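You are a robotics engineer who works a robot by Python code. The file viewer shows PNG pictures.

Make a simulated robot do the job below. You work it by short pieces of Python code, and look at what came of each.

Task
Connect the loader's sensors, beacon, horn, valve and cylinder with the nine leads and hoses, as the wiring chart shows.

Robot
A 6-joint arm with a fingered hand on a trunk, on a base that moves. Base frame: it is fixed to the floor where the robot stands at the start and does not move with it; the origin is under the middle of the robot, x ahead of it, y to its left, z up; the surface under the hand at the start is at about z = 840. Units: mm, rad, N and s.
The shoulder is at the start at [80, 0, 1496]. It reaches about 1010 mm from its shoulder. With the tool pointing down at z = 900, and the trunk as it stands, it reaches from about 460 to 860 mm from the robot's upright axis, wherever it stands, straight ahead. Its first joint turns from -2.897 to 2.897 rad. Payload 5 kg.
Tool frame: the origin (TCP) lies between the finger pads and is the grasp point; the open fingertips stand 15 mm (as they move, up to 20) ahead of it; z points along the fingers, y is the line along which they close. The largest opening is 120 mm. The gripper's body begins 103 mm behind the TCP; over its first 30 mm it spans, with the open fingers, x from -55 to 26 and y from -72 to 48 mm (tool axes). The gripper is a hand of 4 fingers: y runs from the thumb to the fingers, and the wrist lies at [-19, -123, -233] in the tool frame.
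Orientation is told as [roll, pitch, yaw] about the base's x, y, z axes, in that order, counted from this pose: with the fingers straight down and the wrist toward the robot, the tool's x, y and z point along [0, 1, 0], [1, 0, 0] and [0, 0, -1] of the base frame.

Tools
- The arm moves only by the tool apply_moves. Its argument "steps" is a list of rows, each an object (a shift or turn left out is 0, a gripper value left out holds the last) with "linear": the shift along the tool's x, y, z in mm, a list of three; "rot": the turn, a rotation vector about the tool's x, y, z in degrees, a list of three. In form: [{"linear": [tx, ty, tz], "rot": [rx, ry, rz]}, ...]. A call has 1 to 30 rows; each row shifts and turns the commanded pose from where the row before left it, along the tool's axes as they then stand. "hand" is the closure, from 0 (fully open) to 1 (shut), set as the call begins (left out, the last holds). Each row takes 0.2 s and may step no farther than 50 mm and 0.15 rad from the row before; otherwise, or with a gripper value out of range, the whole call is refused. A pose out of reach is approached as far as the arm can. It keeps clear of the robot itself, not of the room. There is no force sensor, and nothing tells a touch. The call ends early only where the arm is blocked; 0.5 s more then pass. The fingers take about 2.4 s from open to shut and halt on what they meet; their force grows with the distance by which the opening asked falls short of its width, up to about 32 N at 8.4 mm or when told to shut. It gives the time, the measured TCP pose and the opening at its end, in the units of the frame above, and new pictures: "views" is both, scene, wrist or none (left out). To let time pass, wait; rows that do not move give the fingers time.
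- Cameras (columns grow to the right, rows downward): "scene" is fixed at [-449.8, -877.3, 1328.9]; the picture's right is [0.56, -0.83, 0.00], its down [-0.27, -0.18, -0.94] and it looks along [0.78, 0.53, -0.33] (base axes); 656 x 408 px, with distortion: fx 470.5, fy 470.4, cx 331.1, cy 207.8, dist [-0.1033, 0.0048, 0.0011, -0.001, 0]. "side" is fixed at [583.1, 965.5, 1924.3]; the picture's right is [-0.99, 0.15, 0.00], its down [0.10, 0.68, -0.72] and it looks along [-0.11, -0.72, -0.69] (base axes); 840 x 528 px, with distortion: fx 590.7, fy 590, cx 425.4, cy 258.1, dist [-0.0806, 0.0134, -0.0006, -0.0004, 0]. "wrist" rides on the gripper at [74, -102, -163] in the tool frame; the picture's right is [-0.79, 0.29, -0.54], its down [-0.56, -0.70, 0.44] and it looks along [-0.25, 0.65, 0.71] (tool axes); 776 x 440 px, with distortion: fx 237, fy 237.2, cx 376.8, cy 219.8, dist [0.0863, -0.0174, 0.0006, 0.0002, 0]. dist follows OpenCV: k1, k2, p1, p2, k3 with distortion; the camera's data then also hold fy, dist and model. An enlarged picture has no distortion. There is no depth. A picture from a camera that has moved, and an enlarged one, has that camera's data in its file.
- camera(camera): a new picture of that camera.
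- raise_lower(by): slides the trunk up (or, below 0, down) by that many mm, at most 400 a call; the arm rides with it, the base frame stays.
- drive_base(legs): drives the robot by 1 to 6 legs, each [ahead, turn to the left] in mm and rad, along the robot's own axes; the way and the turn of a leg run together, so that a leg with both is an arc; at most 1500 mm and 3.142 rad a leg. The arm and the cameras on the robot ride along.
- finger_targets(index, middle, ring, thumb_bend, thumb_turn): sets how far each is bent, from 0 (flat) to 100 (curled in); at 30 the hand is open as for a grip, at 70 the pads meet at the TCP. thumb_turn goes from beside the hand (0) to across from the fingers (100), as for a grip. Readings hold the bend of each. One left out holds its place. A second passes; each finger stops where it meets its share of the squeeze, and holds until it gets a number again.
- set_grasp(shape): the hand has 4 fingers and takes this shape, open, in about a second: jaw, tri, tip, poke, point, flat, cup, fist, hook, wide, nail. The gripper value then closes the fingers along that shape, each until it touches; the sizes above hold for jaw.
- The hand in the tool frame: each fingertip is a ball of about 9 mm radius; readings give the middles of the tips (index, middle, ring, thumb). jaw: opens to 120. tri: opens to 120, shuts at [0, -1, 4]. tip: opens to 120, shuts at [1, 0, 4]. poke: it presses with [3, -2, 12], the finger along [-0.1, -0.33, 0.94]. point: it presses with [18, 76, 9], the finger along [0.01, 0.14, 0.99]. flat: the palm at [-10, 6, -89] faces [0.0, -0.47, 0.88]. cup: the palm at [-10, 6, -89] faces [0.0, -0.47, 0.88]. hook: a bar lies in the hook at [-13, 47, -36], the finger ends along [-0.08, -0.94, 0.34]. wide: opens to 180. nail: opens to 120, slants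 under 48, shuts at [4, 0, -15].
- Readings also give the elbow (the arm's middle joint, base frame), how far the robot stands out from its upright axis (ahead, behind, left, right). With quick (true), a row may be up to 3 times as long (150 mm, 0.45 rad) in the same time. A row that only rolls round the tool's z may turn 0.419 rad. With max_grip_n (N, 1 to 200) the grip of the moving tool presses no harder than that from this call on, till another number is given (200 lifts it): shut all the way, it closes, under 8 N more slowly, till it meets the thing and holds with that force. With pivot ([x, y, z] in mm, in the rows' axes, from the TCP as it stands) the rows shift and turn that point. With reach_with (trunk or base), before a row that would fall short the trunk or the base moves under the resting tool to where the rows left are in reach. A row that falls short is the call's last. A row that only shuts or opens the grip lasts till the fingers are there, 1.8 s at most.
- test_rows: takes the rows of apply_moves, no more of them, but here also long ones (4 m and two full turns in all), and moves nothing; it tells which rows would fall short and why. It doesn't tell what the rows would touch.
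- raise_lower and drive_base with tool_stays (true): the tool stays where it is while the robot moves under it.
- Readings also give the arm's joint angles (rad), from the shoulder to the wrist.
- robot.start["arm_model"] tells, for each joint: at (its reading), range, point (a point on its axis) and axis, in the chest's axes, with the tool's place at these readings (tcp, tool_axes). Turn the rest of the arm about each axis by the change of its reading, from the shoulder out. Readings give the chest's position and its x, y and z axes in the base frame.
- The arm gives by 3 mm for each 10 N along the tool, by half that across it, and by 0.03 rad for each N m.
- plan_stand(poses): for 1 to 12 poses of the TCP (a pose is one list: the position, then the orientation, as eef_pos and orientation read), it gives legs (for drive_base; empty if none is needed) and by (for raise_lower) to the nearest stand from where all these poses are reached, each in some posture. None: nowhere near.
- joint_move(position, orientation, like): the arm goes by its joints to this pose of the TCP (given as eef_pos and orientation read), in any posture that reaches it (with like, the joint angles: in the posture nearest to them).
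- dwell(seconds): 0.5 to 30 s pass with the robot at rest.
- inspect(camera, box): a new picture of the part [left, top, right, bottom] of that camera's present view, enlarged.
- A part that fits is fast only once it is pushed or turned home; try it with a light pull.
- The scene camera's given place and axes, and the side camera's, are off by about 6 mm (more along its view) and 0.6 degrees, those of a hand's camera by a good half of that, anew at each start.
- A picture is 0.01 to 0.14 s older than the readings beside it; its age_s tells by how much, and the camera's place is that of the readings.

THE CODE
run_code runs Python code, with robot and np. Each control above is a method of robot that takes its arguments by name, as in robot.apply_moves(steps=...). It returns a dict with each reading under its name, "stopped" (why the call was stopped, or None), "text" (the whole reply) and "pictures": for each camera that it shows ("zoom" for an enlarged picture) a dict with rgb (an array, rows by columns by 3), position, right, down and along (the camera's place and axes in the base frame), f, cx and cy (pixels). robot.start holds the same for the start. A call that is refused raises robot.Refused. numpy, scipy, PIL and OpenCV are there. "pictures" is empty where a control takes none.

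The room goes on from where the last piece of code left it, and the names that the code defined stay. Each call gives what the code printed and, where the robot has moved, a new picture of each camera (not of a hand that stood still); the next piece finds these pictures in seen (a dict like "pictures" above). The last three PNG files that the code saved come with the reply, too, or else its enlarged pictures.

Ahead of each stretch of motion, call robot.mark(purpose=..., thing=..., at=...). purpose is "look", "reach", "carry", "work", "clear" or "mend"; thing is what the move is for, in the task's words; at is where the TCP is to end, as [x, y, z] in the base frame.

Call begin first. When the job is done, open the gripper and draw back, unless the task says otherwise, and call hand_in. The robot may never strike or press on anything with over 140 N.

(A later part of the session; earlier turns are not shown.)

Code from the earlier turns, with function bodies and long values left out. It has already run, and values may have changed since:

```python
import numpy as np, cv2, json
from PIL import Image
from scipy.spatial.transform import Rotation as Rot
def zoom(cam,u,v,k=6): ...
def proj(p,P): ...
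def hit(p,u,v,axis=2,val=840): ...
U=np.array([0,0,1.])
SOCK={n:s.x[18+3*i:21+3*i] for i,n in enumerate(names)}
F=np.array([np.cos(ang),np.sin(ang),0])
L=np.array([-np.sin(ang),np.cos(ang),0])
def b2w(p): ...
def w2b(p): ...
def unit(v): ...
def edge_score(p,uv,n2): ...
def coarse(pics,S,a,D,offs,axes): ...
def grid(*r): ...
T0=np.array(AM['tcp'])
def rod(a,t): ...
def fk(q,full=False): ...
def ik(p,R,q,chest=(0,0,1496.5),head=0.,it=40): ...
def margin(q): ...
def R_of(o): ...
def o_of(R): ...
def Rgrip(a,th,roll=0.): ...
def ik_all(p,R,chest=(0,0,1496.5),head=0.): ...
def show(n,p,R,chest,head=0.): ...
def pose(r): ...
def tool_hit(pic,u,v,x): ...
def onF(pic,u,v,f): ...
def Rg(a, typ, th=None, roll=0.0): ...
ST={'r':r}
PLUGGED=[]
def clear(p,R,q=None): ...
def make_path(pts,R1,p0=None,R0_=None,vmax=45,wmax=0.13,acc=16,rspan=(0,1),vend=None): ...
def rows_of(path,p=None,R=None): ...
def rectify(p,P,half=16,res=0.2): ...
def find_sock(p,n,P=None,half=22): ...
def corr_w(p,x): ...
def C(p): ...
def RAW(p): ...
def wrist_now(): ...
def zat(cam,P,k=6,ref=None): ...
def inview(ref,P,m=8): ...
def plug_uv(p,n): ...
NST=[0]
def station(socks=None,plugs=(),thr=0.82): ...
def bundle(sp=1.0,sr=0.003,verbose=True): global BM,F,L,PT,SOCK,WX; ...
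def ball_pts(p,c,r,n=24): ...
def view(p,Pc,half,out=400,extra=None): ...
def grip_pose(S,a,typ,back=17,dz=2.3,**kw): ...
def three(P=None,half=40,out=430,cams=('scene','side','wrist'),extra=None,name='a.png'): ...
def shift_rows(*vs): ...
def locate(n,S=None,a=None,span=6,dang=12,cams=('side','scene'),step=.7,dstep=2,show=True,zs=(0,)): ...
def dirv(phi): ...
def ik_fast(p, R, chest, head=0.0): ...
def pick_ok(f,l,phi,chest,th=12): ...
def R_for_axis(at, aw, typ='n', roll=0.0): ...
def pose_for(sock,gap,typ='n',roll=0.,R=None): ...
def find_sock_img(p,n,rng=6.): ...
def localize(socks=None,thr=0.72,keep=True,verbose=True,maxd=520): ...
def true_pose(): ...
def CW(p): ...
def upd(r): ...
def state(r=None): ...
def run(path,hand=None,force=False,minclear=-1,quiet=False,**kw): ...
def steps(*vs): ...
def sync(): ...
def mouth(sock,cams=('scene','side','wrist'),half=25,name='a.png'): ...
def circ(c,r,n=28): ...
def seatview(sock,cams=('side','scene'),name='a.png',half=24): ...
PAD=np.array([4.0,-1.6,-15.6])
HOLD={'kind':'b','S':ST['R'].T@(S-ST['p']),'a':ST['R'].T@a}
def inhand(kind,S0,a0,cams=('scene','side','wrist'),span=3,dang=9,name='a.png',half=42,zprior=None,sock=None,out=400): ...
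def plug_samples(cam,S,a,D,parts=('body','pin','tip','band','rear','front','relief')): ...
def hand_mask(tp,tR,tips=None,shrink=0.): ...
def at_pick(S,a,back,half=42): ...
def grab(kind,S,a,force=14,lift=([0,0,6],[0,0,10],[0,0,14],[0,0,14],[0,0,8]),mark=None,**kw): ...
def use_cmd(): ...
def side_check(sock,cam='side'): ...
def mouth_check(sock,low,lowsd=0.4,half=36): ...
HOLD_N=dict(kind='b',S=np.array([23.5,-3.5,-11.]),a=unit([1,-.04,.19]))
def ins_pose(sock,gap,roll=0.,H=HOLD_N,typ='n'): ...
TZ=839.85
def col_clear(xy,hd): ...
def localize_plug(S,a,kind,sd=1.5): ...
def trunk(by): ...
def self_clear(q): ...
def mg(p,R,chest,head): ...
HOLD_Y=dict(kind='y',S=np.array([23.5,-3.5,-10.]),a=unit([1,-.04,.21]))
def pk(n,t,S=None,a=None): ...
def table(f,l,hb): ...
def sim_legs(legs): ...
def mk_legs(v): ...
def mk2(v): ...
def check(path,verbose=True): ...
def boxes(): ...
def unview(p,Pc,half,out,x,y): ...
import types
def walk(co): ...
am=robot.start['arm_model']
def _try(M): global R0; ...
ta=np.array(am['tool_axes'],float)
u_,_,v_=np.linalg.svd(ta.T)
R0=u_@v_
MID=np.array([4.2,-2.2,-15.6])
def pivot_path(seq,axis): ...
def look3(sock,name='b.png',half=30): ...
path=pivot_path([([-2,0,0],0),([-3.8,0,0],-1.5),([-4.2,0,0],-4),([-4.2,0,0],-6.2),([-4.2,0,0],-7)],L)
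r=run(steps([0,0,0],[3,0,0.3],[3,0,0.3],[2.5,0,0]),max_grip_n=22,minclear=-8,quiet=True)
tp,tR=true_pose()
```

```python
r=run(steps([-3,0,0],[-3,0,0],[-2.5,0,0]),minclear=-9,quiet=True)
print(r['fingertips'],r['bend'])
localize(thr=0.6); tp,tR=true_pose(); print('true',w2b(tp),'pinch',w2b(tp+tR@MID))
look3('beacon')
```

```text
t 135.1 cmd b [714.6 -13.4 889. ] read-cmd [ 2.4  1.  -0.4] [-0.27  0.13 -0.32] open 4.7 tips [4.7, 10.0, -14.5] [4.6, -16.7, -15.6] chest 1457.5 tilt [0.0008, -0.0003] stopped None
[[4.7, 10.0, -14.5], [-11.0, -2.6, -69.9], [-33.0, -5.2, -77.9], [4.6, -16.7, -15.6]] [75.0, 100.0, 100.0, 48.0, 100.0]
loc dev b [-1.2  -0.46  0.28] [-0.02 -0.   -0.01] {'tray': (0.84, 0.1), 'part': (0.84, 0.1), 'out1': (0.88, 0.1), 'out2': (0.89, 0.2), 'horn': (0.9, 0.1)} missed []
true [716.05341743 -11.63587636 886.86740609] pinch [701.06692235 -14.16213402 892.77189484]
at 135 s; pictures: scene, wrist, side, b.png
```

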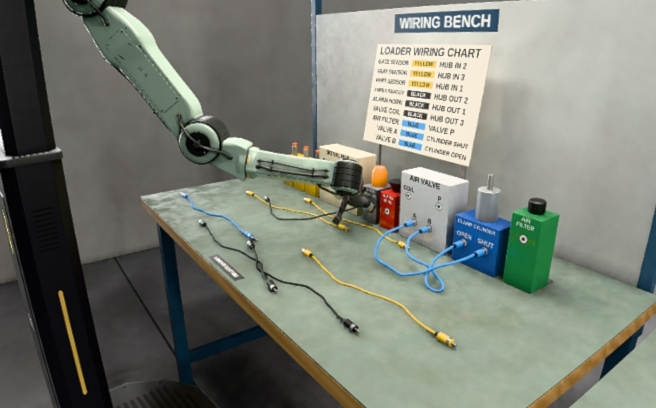

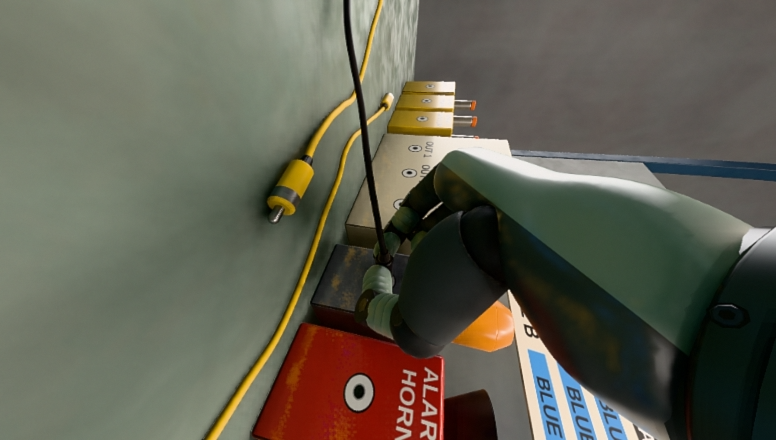

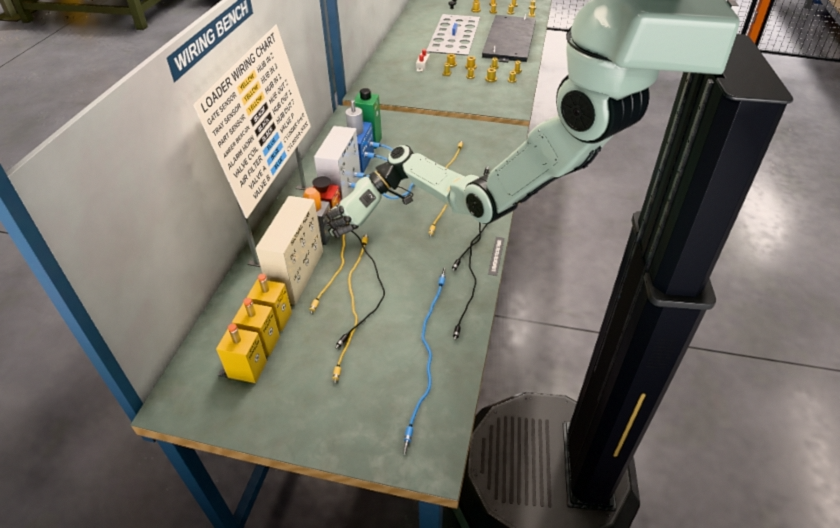

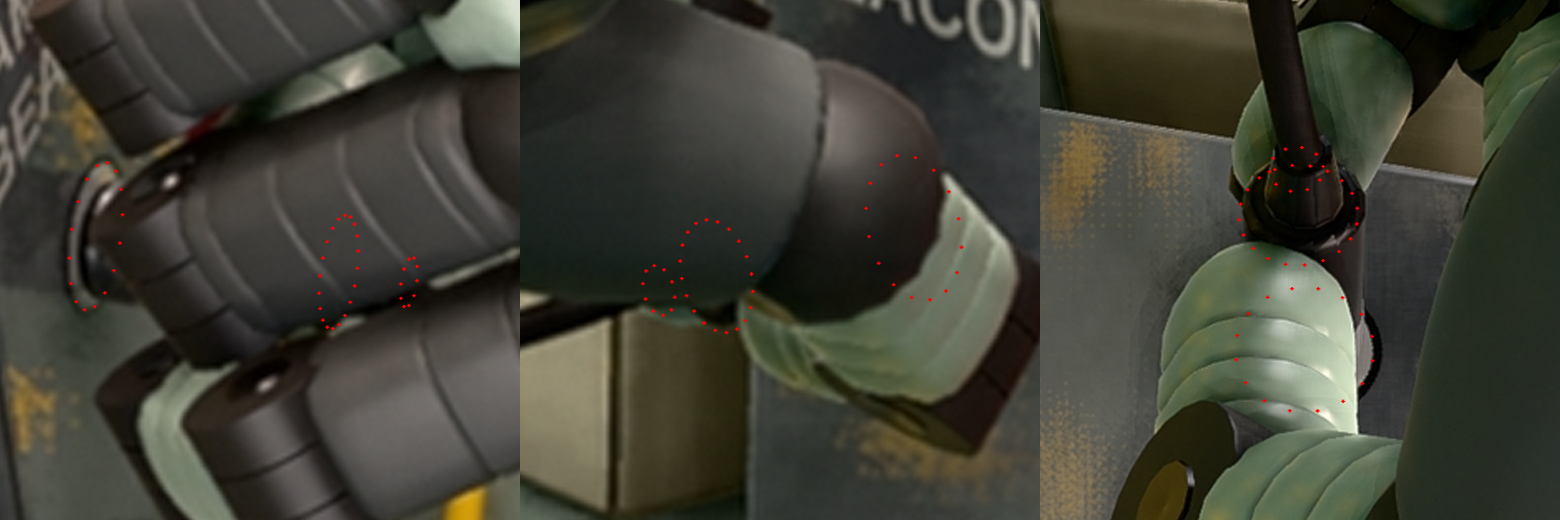

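```python
PLUGGED.append('beacon')
print(HOLD_N,HOLD_Y,PAD)
zoom('side',336,341,6)
```

```text
{'kind': 'b', 'S': array([ 23.5,  -3.5, -11. ]), 'a': array([ 0.98166677, -0.03926667,  0.18651669])} {'kind': 'y', 'S': array([ 23.5,  -3.5, -10. ]), 'a': array([ 0.9779045 , -0.03911618,  0.20535995])} [  4.   -1.6 -15.6]
at 135 s; pictures: 607_zoom.png
```

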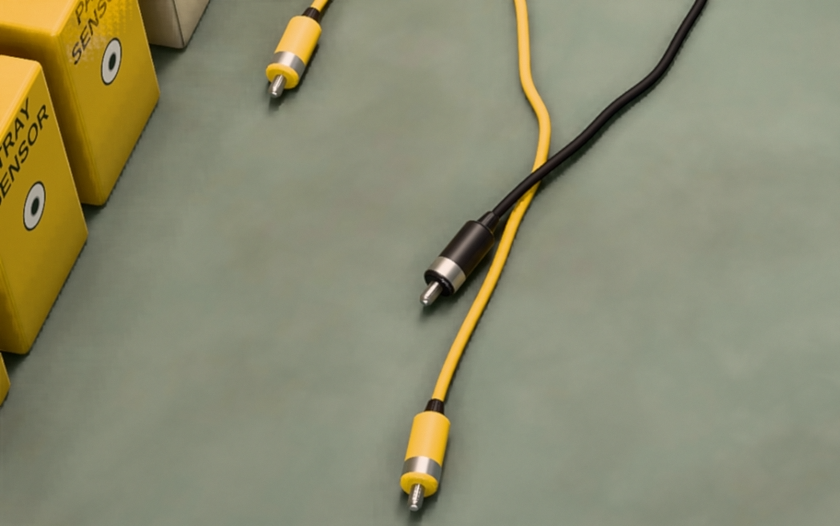

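```python
zq=C(zat('side',b2w([600,295,847])))
def side_pt(x,y,z=847,q=None):
    return hit(q,x,y,2,z)
zp=zoom('side',336,341,6); zp=C(zp)
S_=hit(zp,438,284,2,847); T_=hit(zp,484,228,2,847); print(w2b(S_),w2b(T_))
S_,a_=locate('K1L',S=S_,a=unit(S_-T_),span=5)
for x_,y_ in ((470,322),(485,292),(500,258),(515,220)):
    c1=hit(zp,x_,y_,2,TZ+2.5); print('cable back,left',round(float((S_-c1)@a_),1),round(float((c1-S_)@np.cross(U,a_)),1))
gp,gR=grip_pose(S_,a_,'n',back=19.5,dz=0.3,th=14,roll=2.5)
print(w2b(gp)); print(ik_fast(gp,gR,ST['chest']) if False else '')
```

```text
[578.3990732  336.01438329 847.        ] [569.66908143 305.66526458 847.        ]
K1L score 6.86 S [578.1 337.1 847.2] dir 74.3 pitch -1.7 rms 0.85 [66, 61]
cable back,left -5.7 18.4
cable back,left 9.2 15.3
cable back,left 25.9 11.1
cable back,left 44.7 5.7
[575.05498799 317.61646883 831.47216033]

at 135 s; pictures: loc.png
```

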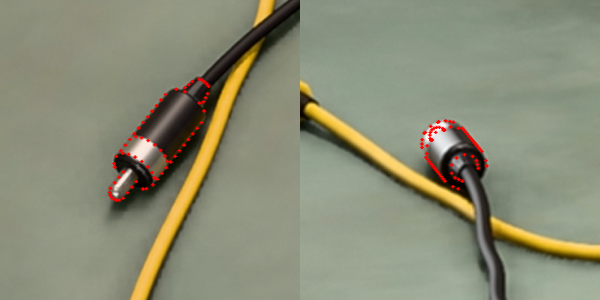

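```python
def B(*v): return b2w(np.array(v,float))
def hold_rows(n): return [(ST['p'].copy(),ST['R'].copy())]*n
gb=w2b(gp)
path=hold_rows(2)+make_path([B(707,-13,903),B(678,0,942),B(615,130,975),B(gb[0]+3,gb[1]-25,935),gp+U*50,gp+U*15,gp],gR,rspan=(0.07,0.85),vend=7)
print(check(path))
for p_,R_ in path[::2]: print(w2b(p_).round(0),clear(p_,R_)[:2])
```

```text
25 rows; ik True margin 0.26 maxdq 0.22 self 60 clear [(-1.9, 'table', 'ttip'), (4.8, 'plug_beacon', 'ttip'), (9.1, 'bh', 'rPIP'), (18.7, 'dome', 'rPIP')] qend [-0.1  -0.13  1.81 -0.15 -0.97  0.61]
(np.True_, [(-1.9, 'table', 'ttip'), (4.8, 'plug_beacon', 'ttip'), (9.1, 'bh', 'rPIP'), (18.7, 'dome', 'rPIP')])
[715. -13. 889.] [(4.8, 'plug_beacon', 'ttip'), (9.1, 'bh', 'rPIP')]
[709. -13. 899.] [(5.1, 'plug_beacon', 'ttip'), (17.3, 'bh', 'rDIP')]
[677.   2. 944.] [(44.4, 'plug_beacon', 'ttip'), (45.4, 'hub', 'rPIP')]
[654.  41. 961.] [(55.9, 'hub', 'rPIP'), (75.7, 'plug_beacon', 'tIP')]
[634.  84. 971.] [(69.4, 'hub', 'rPIP'), (110.0, 'dome', 'rDIP')]
[618. 123. 975.] [(80.5, 'hub', 'rPIP'), (124.3, 'table', 'tIP')]
[605. 160. 973.] [(86.6, 'hub', 'iDIP'), (124.5, 'table', 'tIP')]
[594. 202. 967.] [(89.6, 'hub', 'iDIP'), (112.8, 'sens', 'iDIP')]
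[586. 246. 956.] [(91.2, 'hub', 'iPIP'), (102.4, 'sens', 'iDIP')]
[579. 288. 938.] [(98.6, 'sens', 'iDIP'), (100.5, 'hub', 'iPIP')]
[575. 317. 891.] [(57.3, 'table', 'ttip'), (91.2, 'sens', 'iPIP')]
[575. 318. 848.] [(14.6, 'table', 'ttip'), (91.2, 'sens', 'iPIP')]
[575. 318. 831.] [(-1.9, 'table', 'ttip'), (91.2, 'sens', 'iPIP')]
at 135 s; pictures: none, as the robot has not moved
```

```python
robot.mark(purpose='clear',thing='black lead plug in AMBER BEACON',at=B(678,0,942).tolist())
path=hold_rows(2)+make_path([B(707,-13,903),B(678,0,942),B(615,130,975),B(gb[0]+3,gb[1]-25,935),gp+U*55,gp+U*22],gR,rspan=(0.07,0.9),vend=10)
def run2(path,k,mark2,hand=None,**kw):
    # one stretch, with a new mark after k rows
    ok,w=check(path)
    if not ok or w[0][0]<kw.get('minclear',-1): raise RuntimeError('check '+str(w))
    run(path[:k],hand=hand,quiet=True,**kw); robot.mark(**mark2); return run(path[k:],quiet=True,**kw)
pa=hold_rows(2)+make_path([B(707,-13,903),B(685,-4,935)],ST['R'],vend=30)
run(pa,hand=0.82,minclear=-2,max_grip_n=14)
robot.mark(purpose='reach',thing='free plug of the black beacon lead',at=gp.tolist())
path=make_path([B(615,130,975),B(gb[0]+3,gb[1]-25,935),gp+U*55,gp+U*22],gR,rspan=(0.0,0.9),vend=10,acc=25)
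run(path,hand=0.79)
at_pick(S_,a_,19.5);
```

```text
5 rows; ik True margin 0.26 maxdq 0.14 self 145 clear [(4.8, 'plug_beacon', 'ttip'), (9.1, 'bh', 'rPIP'), (18.7, 'dome', 'rPIP'), (35.9, 'hub', 'rPIP')] qend [ 0.83  0.39  1.24  1.12 -1.53 -2.56]
t 137.5 cmd b [685.  -4. 935.] read-cmd [-1.6  0.1  2.4] [-0.44  0.08 -0.44] open 22.7 tips [4.3, 21.1, -13.9] [2.2, -20.3, -15.7] chest 1459.0 tilt [0.0001, 0.0] stopped None
20 rows; ik True margin 0.44 maxdq 0.22 self 57 clear [(20.1, 'table', 'ttip'), (43.4, 'plug_beacon', 'ttip'), (46.0, 'hub', 'rPIP'), (53.3, 'bh', 'ttip')] qend [-0.1  -0.12  1.86 -0.15 -1.03  0.59]
t 141.9 cmd b [575.1 317.6 853.5] read-cmd [-0.2  0.8  0.9] [-0.18 -0.15 -0.18] open 24.3 tips [4.1, 21.9, -14.2] [3.1, -22.9, -16.0] chest 1459.0 tilt [0.0001, 0.0] stopped None
loc dev b [ 0.26 -0.39 -0.39] [ 0.08 -0.01 -0.05] {'gate': (0.9, 0.1), 'tray': (0.91, 0.1), 'part': (0.91, 0.1), 'in1': (0.94, 0.3)} missed []
true-cmd [-1.05  0.45 -1.46] tips rel plug (back,left,up): [[18.9, -22.3, 20.6], [20.3, 22.5, 20.0]]
at 142 s; pictures: scene, wrist, side, a.png
```

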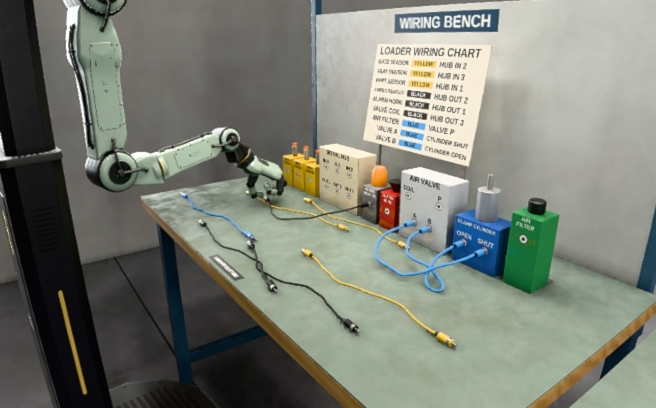

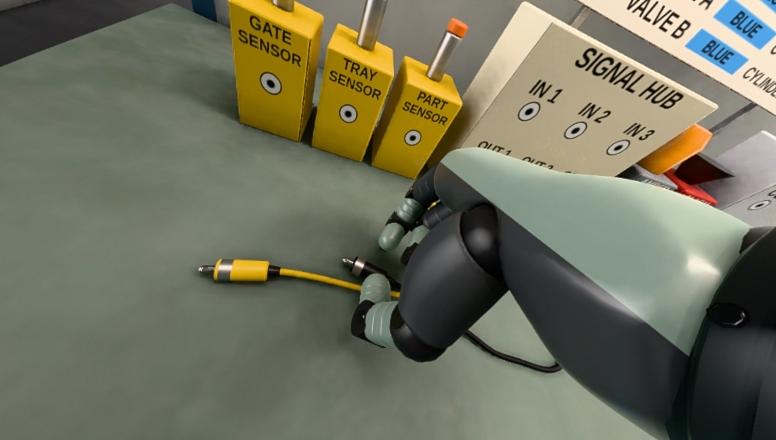

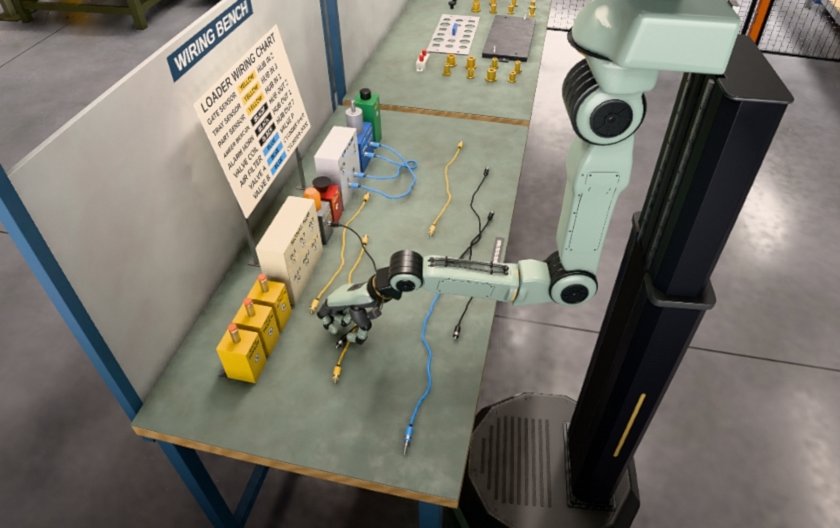

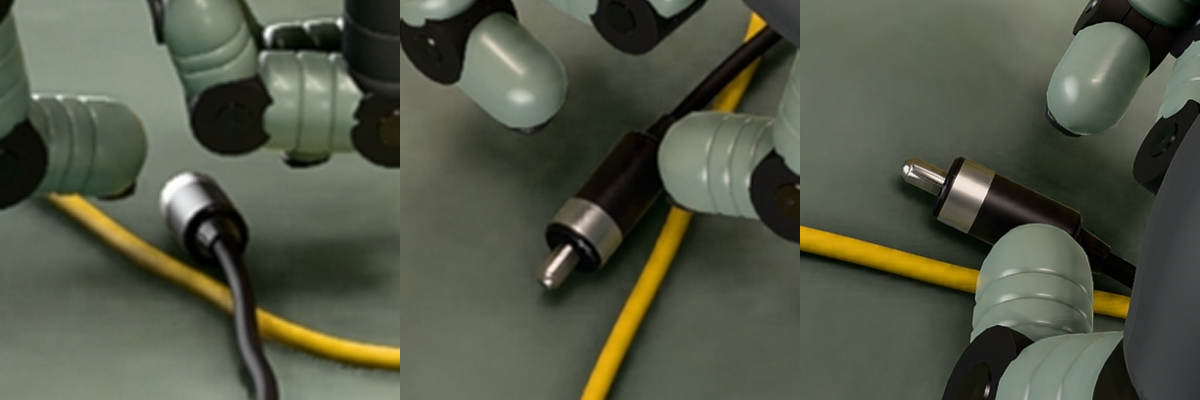

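```python
sync()
gp,gR=grip_pose(S_,a_,'n',back=19.5,dz=0.8,th=14,roll=2.5)
run(make_path([gp],gR,acc=10,vend=6),minclear=-3,quiet=True)
localize(thr=0.7)
ok=grab('k',S_,a_,14,mark=dict(purpose='carry',thing='black beacon lead plug to HUB OUT 2',at=(SOCK['out2']-F*20).tolist()))
```

```text
true-cmd [-1.05  0.45 -1.46] [-0.09 -0.2  -0.11]
t 142.9 cmd b [575.1 317.6 832. ] read-cmd [1.5 1.8 4.7] [-0.09 -0.24 -0.17] open 25.0 tips [4.1, 21.9, -14.2] [2.8, -21.7, -17.5] chest 1458.2 tilt [-0.001, 0.0003] stopped None
loc dev b [-0.23 -0.47 -1.02] [ 0.01  0.02 -0.02] {'gate': (0.9, 0.1), 'tray': (0.91, 0.1), 'part': (0.91, 0.0), 'in1': (0.94, 0.0), 'in2': (0.93, 0.0)} missed []
t 145.6 cmd b [575.1 317.6 832. ] read-cmd [1.4 2.  5.4] [-0.09 -0.24 -0.17] open 3.3 tips [6.1, 7.2, -13.9] [3.3, -19.0, -17.2] chest 1458.1 tilt [-0.0008, 0.0003] stopped None
t 147.0 cmd b [575.1 317.6 884. ] read-cmd [ 0.4 -0.1  3.2] [-0.2  -0.2  -0.18] open 1.6 tips [6.0, 6.1, -14.0] [3.3, -19.5, -15.9] chest 1459.8 tilt [0.0, 0.0001] stopped None
loc dev b [ 0.48 -1.2  -0.45] [ 0.02  0.   -0.05] {'gate': (0.9, 0.2), 'tray': (0.91, 0.1), 'part': (0.9, 0.2)} missed []
in hand: back 20.2 low 4.37 y -6.16 theta 16.4 yaw -5.2 rms 0.54 ['scene', 'side', 'wrist'] [11, 49, 41] sd [0.06 0.09 0.14] [0.22 0.33]
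at 147 s; pictures: scene, wrist, side, a.png
```

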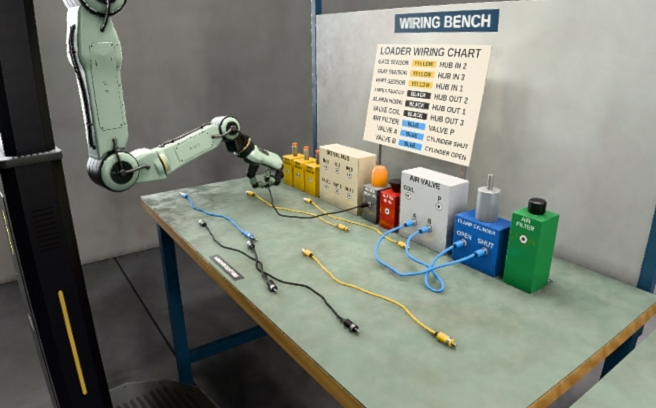

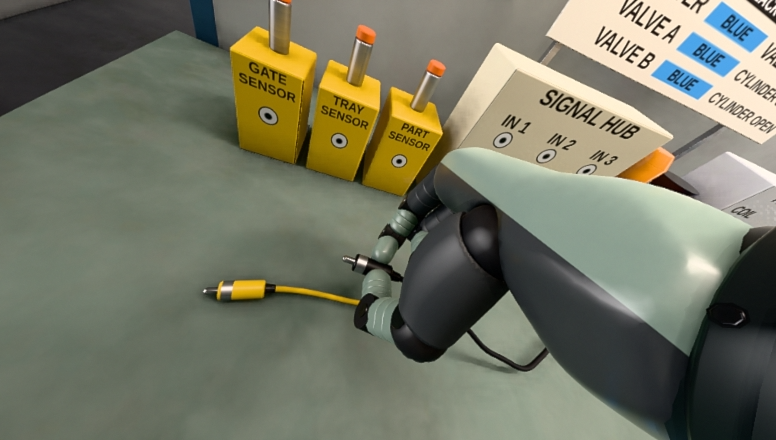

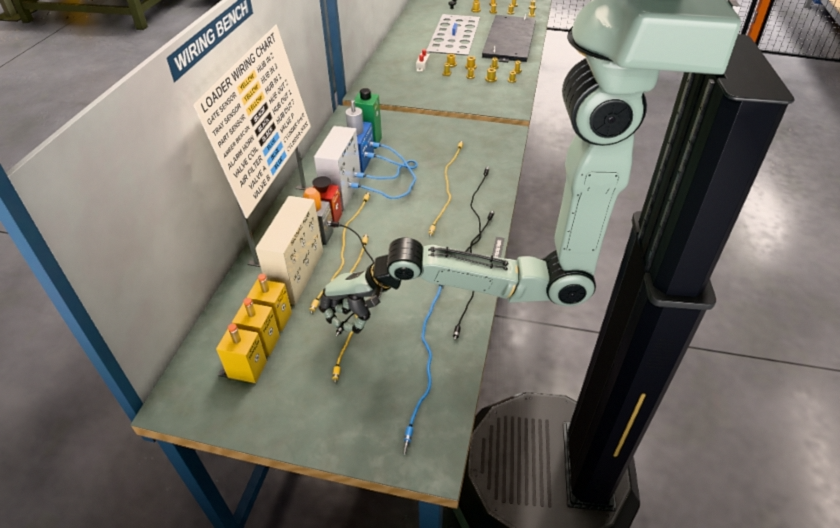

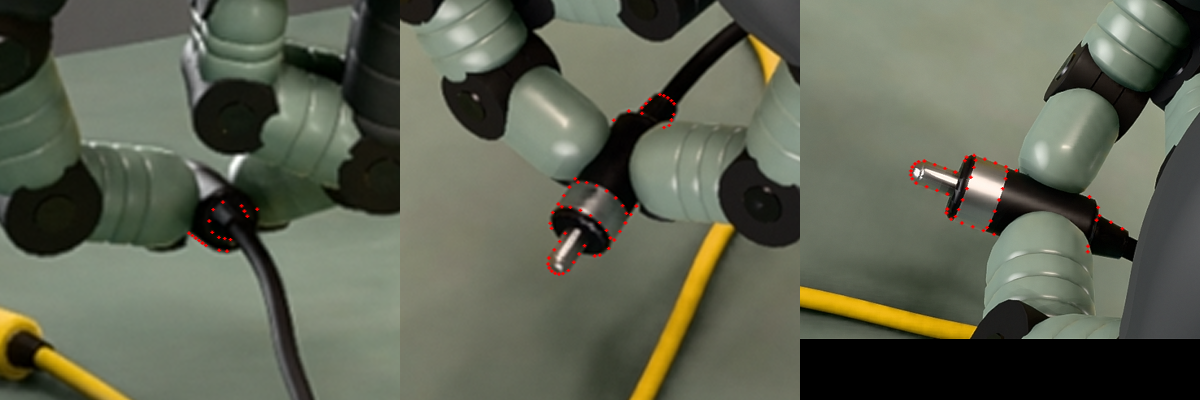

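```python
for roll in (-10,0,10,20):
    p_,R_=pose_for('out2',-10,'n',roll); q_=ik_fast(p_,R_,ST['chest'],ST['head'])
    print(roll,w2b(p_).round(1),None if q_ is None else (q_.round(2),margin(q_).min().round(2),round(self_clear(q_))),clear(p_,R_,q_)[:3])
```

```text
-10 [703.3 130.5 884.4] (array([-0.05,  0.39,  1.24, -0.87, -1.56,  1.89]), np.float64(0.45), 175) [(8.7, 'hub', 'tIP'), (34.9, 'stalk', 'cam'), (45.1, 'table', 'tIP')]
0 [703.3 132.5 883.1] (array([ 0.02,  0.37,  1.33, -0.69, -1.56,  1.81]), np.float64(0.44), 172) [(8.7, 'hub', 'tIP'), (49.9, 'table', 'itip'), (63.6, 'stalk', 'cam')]
10 [703.3 134.6 882.2] (array([ 0.09,  0.37,  1.39, -0.5 , -1.58,  1.75]), np.float64(0.43), 171) [(8.7, 'hub', 'tIP'), (45.3, 'table', 'itip'), (59.4, 'bh', 'iPIP')]
20 [703.3 136.9 881.7] (array([ 0.16,  0.37,  1.42, -0.32, -1.59,  1.7 ]), np.float64(0.42), 171) [(8.7, 'hub', 'tIP'), (39.9, 'table', 'iDIP'), (55.8, 'bh', 'iPIP')]
at 147 s; pictures: none, as the robot has not moved
```

```python
sync()
p_,R_=pose_for('out2',24,'n',5)
pb=w2b(p_)
path=make_path([B(588,255,908),B(622,165,902),p_-F*14+U*2,p_],R_,rspan=(0.,0.85),vend=8)
run(path,max_grip_n=22)
St_,at_=mouth_check('out2',4.4)
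```

```text
true-cmd [ 0.57 -1.29  0.75] [-0.14 -0.21 -0.12]
16 rows; ik True margin 0.34 maxdq 0.12 self 66 clear [(41.5, 'hub', 'cam'), (47.6, 'table', 'itip'), (79.8, 'bh', 'iPIP'), (89.7, 'sens', 'iPIP')] qend [ 0.05  0.28  1.49 -0.6  -1.61  1.76]
t 150.5 cmd b [669.3 133.5 882.6] read-cmd [ 1.1  2.4 -0.1] [-0.    0.55  0.27] open 1.2 tips [6.0, 6.1, -14.0] [3.3, -19.5, -15.9] chest 1459.8 tilt [0.0001, 0.0] stopped None
loc dev b [-0.44 -1.47 -0.09] [ 0.01 -0.02 -0.02] {'in1': (0.81, 0.2), 'in2': (0.74, 0.3), 'out1': (0.68, 0.4), 'out2': (0.67, 0.5)} missed ['in3', 'out3']
true-cmd [-0.89  1.25 -0.83]
in hand: back 20.2 low 4.54 y -6.40 theta 17.2 yaw -4.2 rms 0.7 ['wrist'] [47] sd [0.12 0.15 0.38] [0.32 0.6 ]
  tip-socket b [-24.8    1.15  -1.74] shoulder [-34.59   1.27  -1.49] axis L -0.7 U -1.4 deg
  scene tip-socket [-26.36   2.24  -1.77] shift [-1.57  1.09 -0.04] rms 0.43 [9]
  side tip-socket [-24.24   1.03  -1.35] shift [ 0.56 -0.12  0.38] rms 0.36 [9]
at 150 s; pictures: scene, wrist, side, a.png
```

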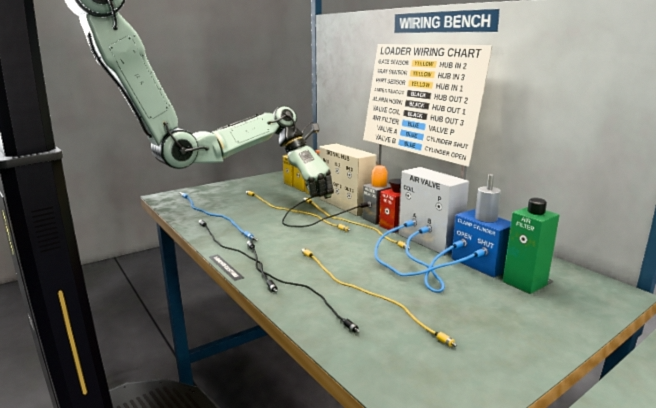

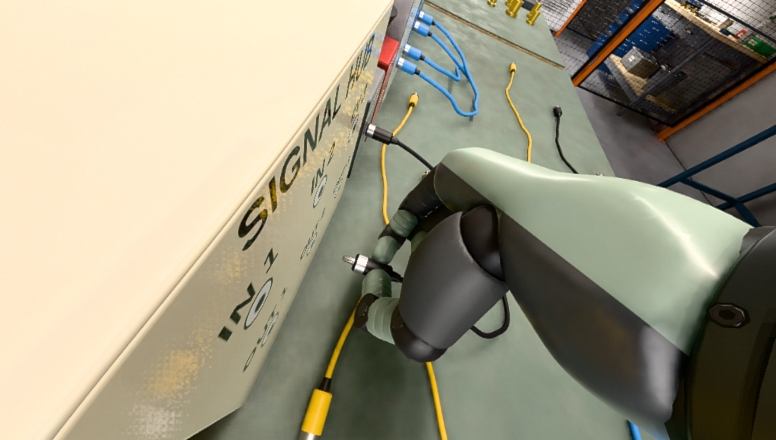

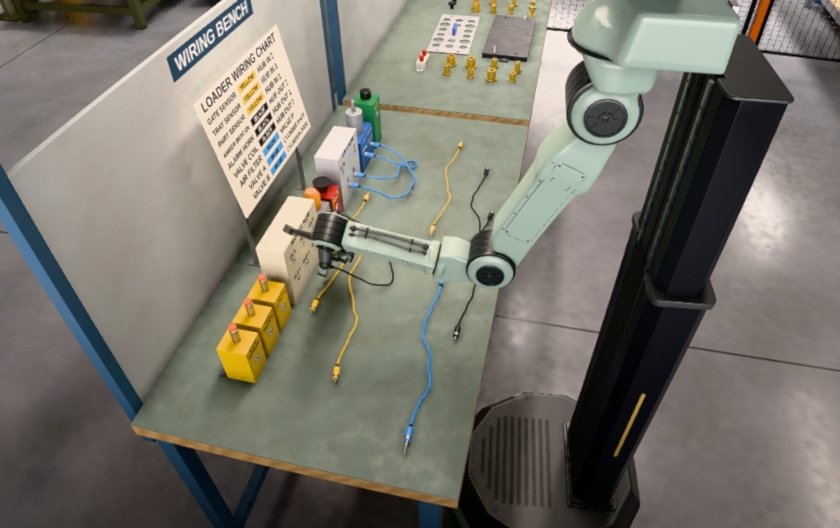

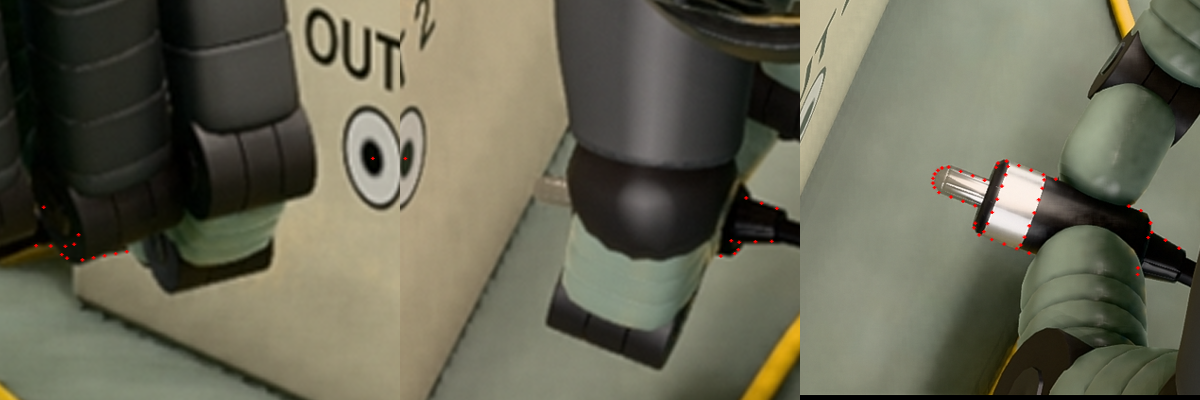

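```python
HOLD['S'],HOLD['a']=St_,at_
sync()
p_,R_=pose_for('out2',2,'n',5)
run(make_path([p_-F*8,p_],R_,acc=10,vend=5),quiet=True)
St_,at_=mouth_check('out2',4.5,half=28)
```

```text
true-cmd [-0.89  1.25 -0.83] [-0.06  0.59  0.29]
t 151.5 cmd b [691.5 133.3 882.8] read-cmd [ 2.4 -0.2  0.9] [ 0.    0.08 -0.24] open 1.2 tips [6.0, 6.1, -14.0] [3.3, -19.5, -15.9] chest 1459.8 tilt [0.0001, 0.0] stopped None
loc dev b [0. 0. 0.] [0. 0. 0.] {} missed []
pose from command
in hand: back 20.3 low 4.49 y -6.41 theta 16.4 yaw -4.7 rms 0.7 ['wrist'] [40] sd [0.12 0.16 0.39] [0.32 0.59]
  tip-socket b [-1.9   0.24  0.46] shoulder [-11.69   0.17   0.32] axis L 0.5 U 0.8 deg
  scene tip-socket [-2.61  0.32 -0.68] shift [-0.71  0.09 -1.12] rms 0.51 [8]
  side tip-socket [-1.4   0.49  0.47] shift [0.49 0.25 0.01] rms 0.27 [7]
at 152 s; pictures: scene, wrist, side, a.png
```

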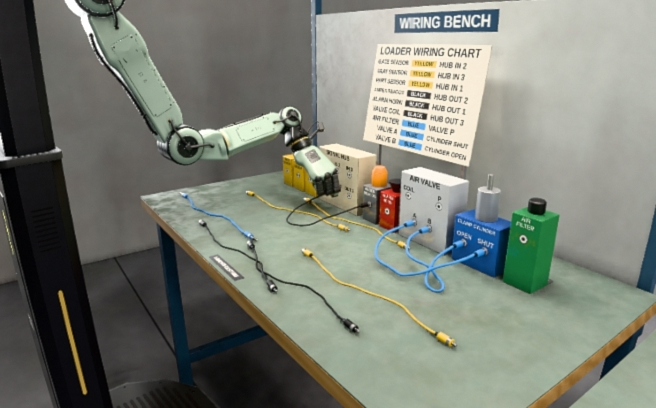

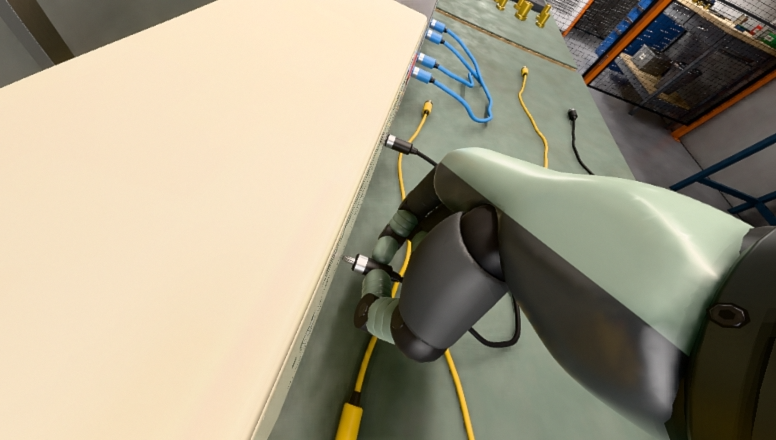

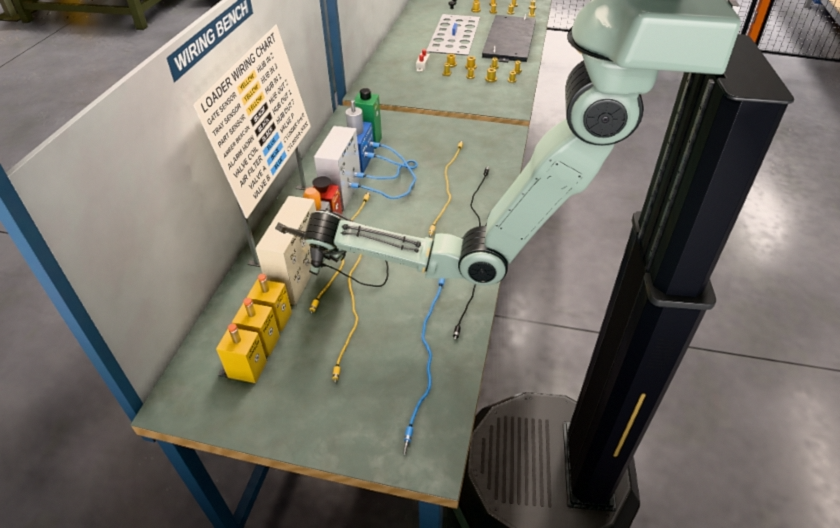

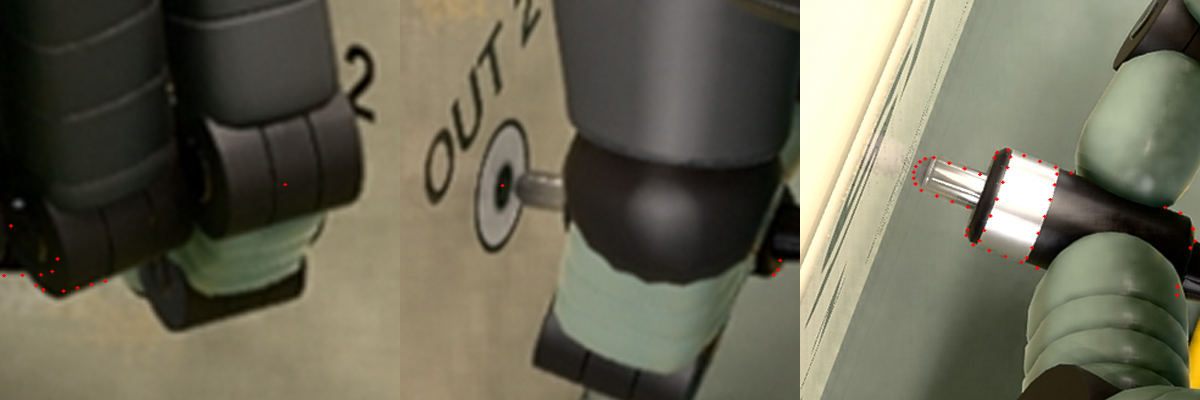

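```python
def tiltF(): 
    z=np.array(ST['r']['chest axes'][2]); return float(z@F)
def push_home(sock,gap=2.,over=6.,thing='',lat=(0,0)):
    robot.mark(purpose='work',thing=thing,at=(ST['p']+F*(gap+10)).tolist())
    t0=tiltF(); f0=np.array(ST['r']['fingertips'])[[0,3]]
    run(steps([gap*0.6+0.8,lat[0],lat[1]],[gap*0.4+1.2,0,0],[2.0,0,0]),quiet=True,minclear=-4)
    df=np.abs(np.array(ST['r']['fingertips'])[[0,3]]-f0).max()
    print('tilt change',round(tiltF()-t0,4),'finger change',df.round(1))
    if tiltF()-t0<-0.00045 or df>1.6: print('RESISTANCE AT MOUTH'); look3(sock); return False
    n=4; d=(6+over)/n
    run(steps(*[[d,0,0]]*n),quiet=True,minclear=-8)
    print('tilt change',round(tiltF()-t0,4)); ST['t0']=t0; ST['over']=over
    use_cmd(); ST['dev'][NST[0]]*=0; look3(sock); return True
push_home('out2',1.9,6.,'black beacon lead plug into HUB OUT 2')
```

```text
t 152.5 cmd b [697.4 133.3 882.8] read-cmd [0.1 0.5 1.7] [-0.   -0.03 -0.25] open 1.1 tips [6.0, 6.1, -14.0] [2.2, -18.5, -16.2] chest 1459.8 tilt [-0.0003, 0.0002] stopped None
tilt change -0.0004 finger change 1.1
t 153.7 cmd b [709.4 133.3 882.8] read-cmd [-4.3  1.1  1.5] [-0.   -0.03 -0.25] open 1.2 tips [6.0, 6.1, -14.0] [0.9, -18.6, -15.8] chest 1458.1 tilt [-0.0013, 0.0006] stopped None
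tilt change -0.0015
at 154 s; pictures: scene, wrist, side, b.png
```

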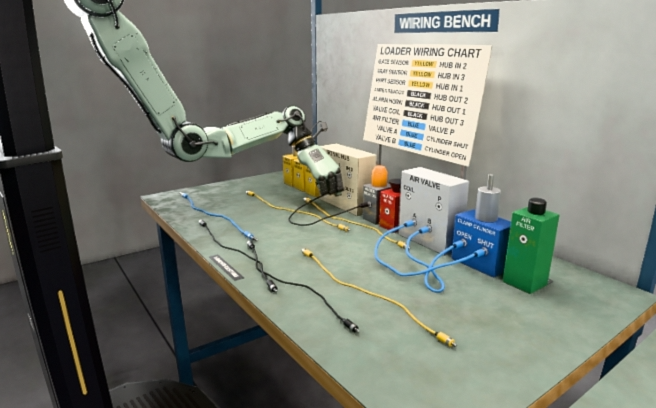

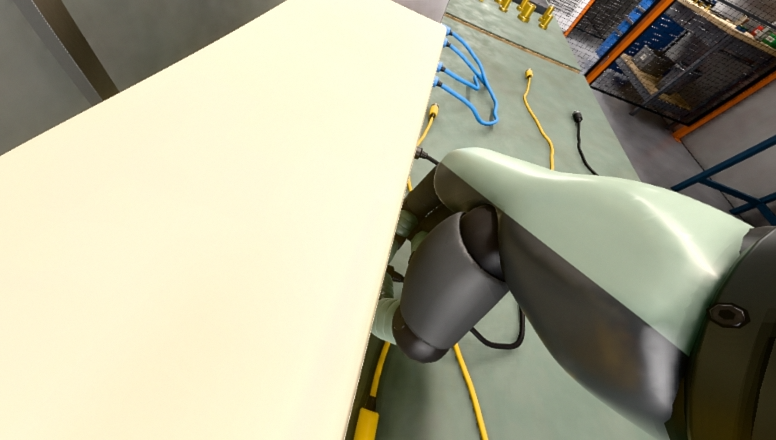

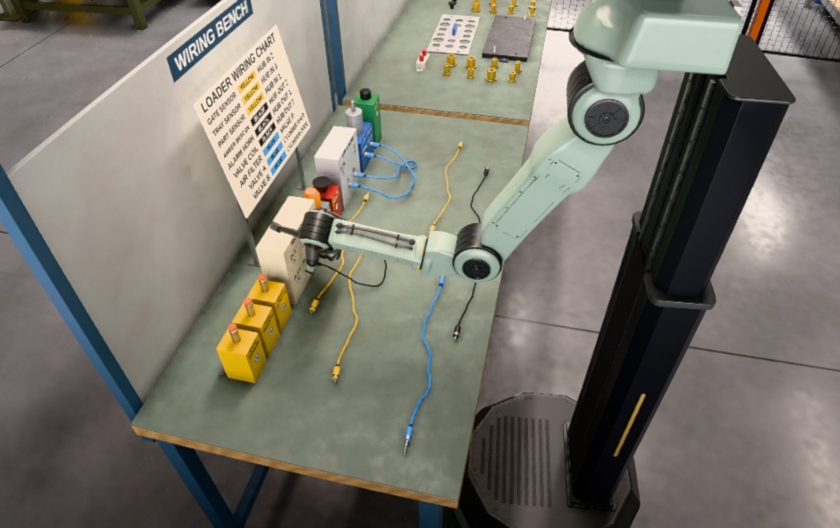

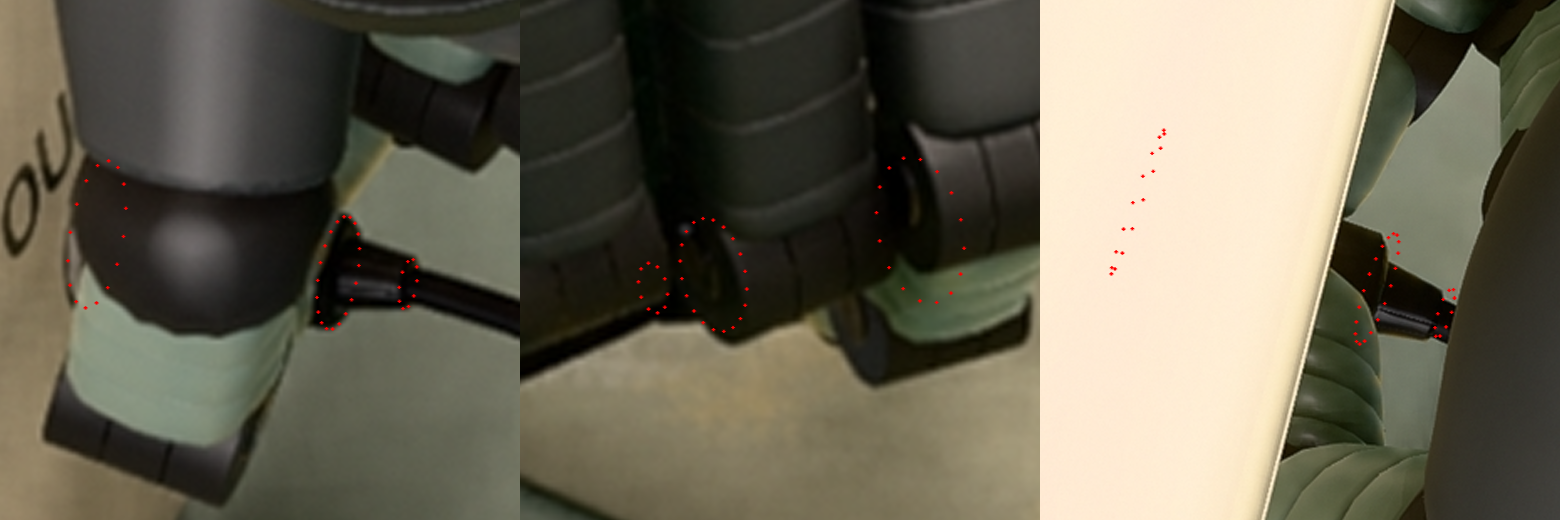

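```python
def pull_check(sock,d=7.5):
    run(steps([-d*0.4,0,0],[-d*0.35,0,0],[-d*0.25,0,0]),quiet=True,minclear=-9)
    print('tilt change',round(tiltF()-ST['t0'],4)); look3(sock)
pull_check('out2',7.5)
pp={c:robot.camera(camera=c)['pictures'][c] for c in ('side','scene')}
for c in pp: pp[c]['cam']=c
```

```text
t 154.4 cmd b [701.9 133.3 882.8] read-cmd [ 3.2 -0.   1.8] [-0.07 -0.14 -0.15] open 0.9 tips [6.0, 6.1, -14.0] [1.8, -18.8, -16.2] chest 1458.3 tilt [0.0002, -0.0002] stopped None
tilt change 0.0002
at 154 s; pictures: scene, wrist, side, b.png
```

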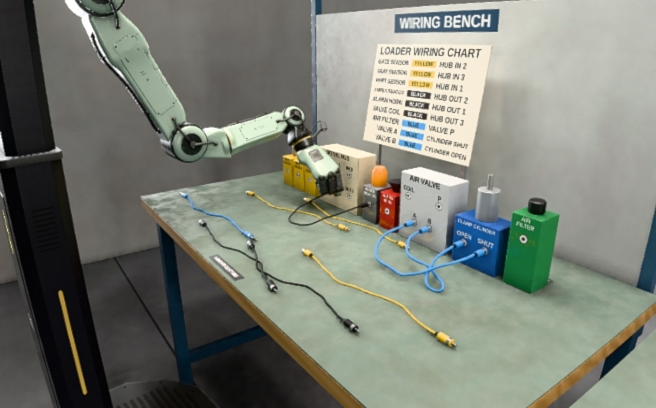

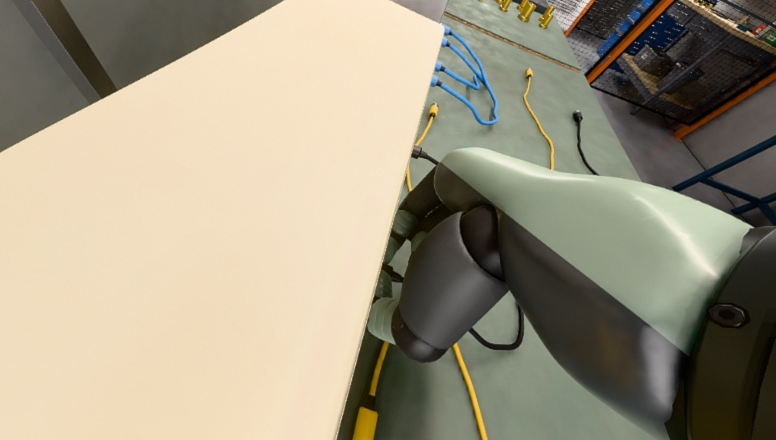

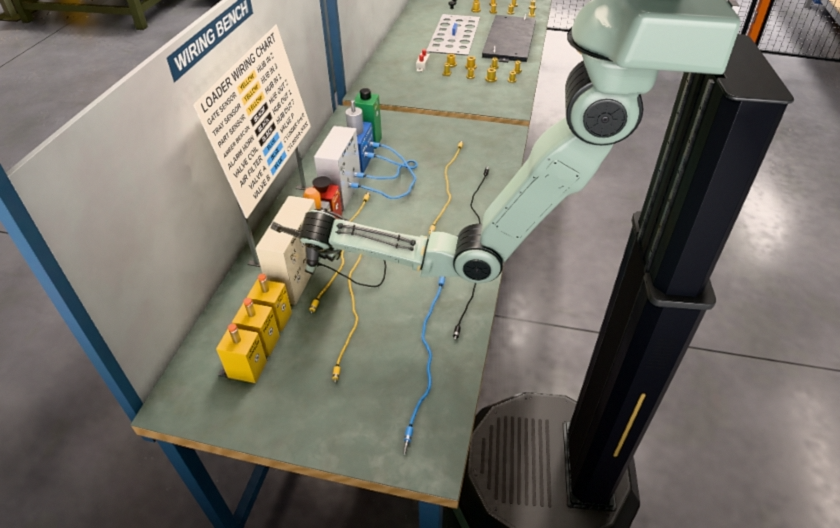

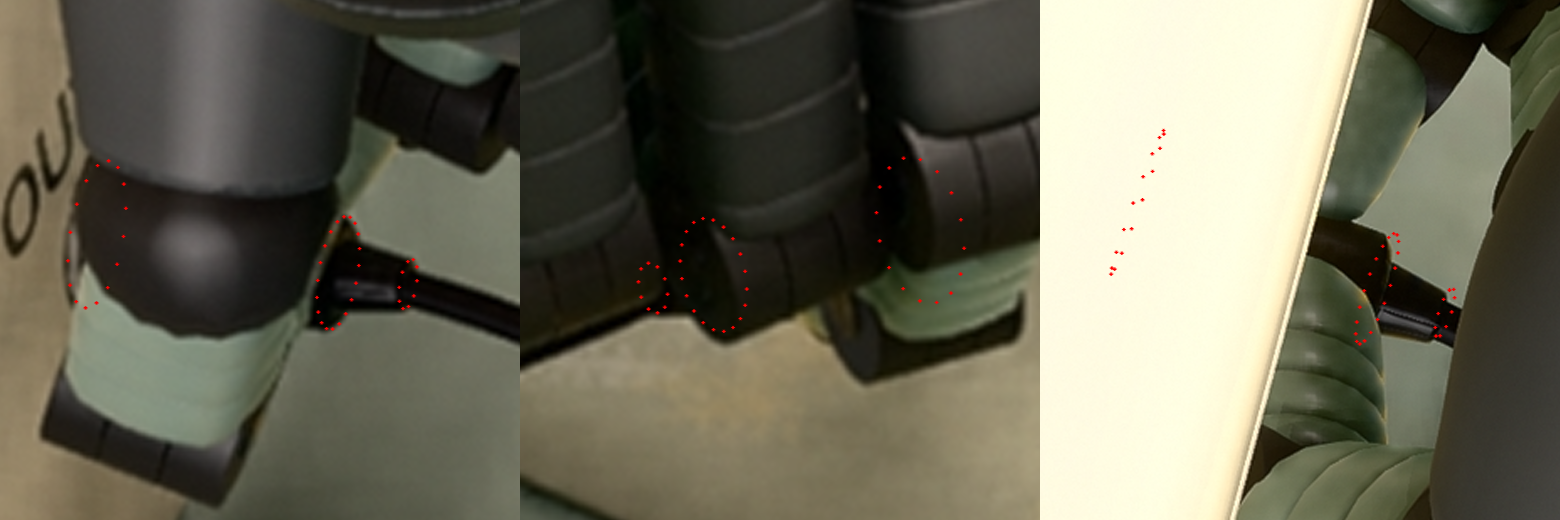

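```python
PLUGGED.append('out2')
def overview(name='a.png',cams=('side','scene'),fr=(200,800),lr=(-650,700),s=1.1):
    ims=[]
    for c in cams:
        # stitch enlarged pictures
        acc=None
        for f_ in (380,620):
            for l_ in (-450,-150,150,450):
                q=C(zat(c,B(f_,l_,843),k=3 if c=='side' else 3))
                l=np.arange(lr[1],lr[0],-1/s); f=np.arange(fr[1],fr[0],-1/s); ll,ff=np.meshgrid(l,f)
                uv=proj(q,(ff[...,None]*F+ll[...,None]*L+843*U).reshape(-1,3)).reshape(*ll.shape,2).astype(np.float32)
                h,w=q['rgb'].shape[:2]; m=(uv[...,0]>1)&(uv[...,0]<w-2)&(uv[...,1]>1)&(uv[...,1]<h-2)
                im=cv2.remap(q['rgb'],uv[...,0],uv[...,1],cv2.INTER_CUBIC)
                if acc is None: acc=np.zeros_like(im)
                acc[m]=im[m]
        for l_ in range(-600,700,100):
            x_=int((lr[1]-l_)*s); cv2.line(acc,(x_,0),(x_,8),(255,0,0),1); cv2.putText(acc,str(l_),(x_-14,20),0,0.4,(255,0,0),1)
            for f_ in range(300,800,100): cv2.circle(acc,(x_,int((fr[1]-f_)*s)),1,(255,0,0),-1)
        for f_ in range(300,800,100): cv2.putText(acc,str(f_),(2,int((fr[1]-f_)*s)+4),0,0.4,(255,0,0),1)
        ims.append(acc)
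    Image.fromarray(np.vstack(ims)).save(name)
overview()
```

```text
at 154 s; pictures: a.png
```

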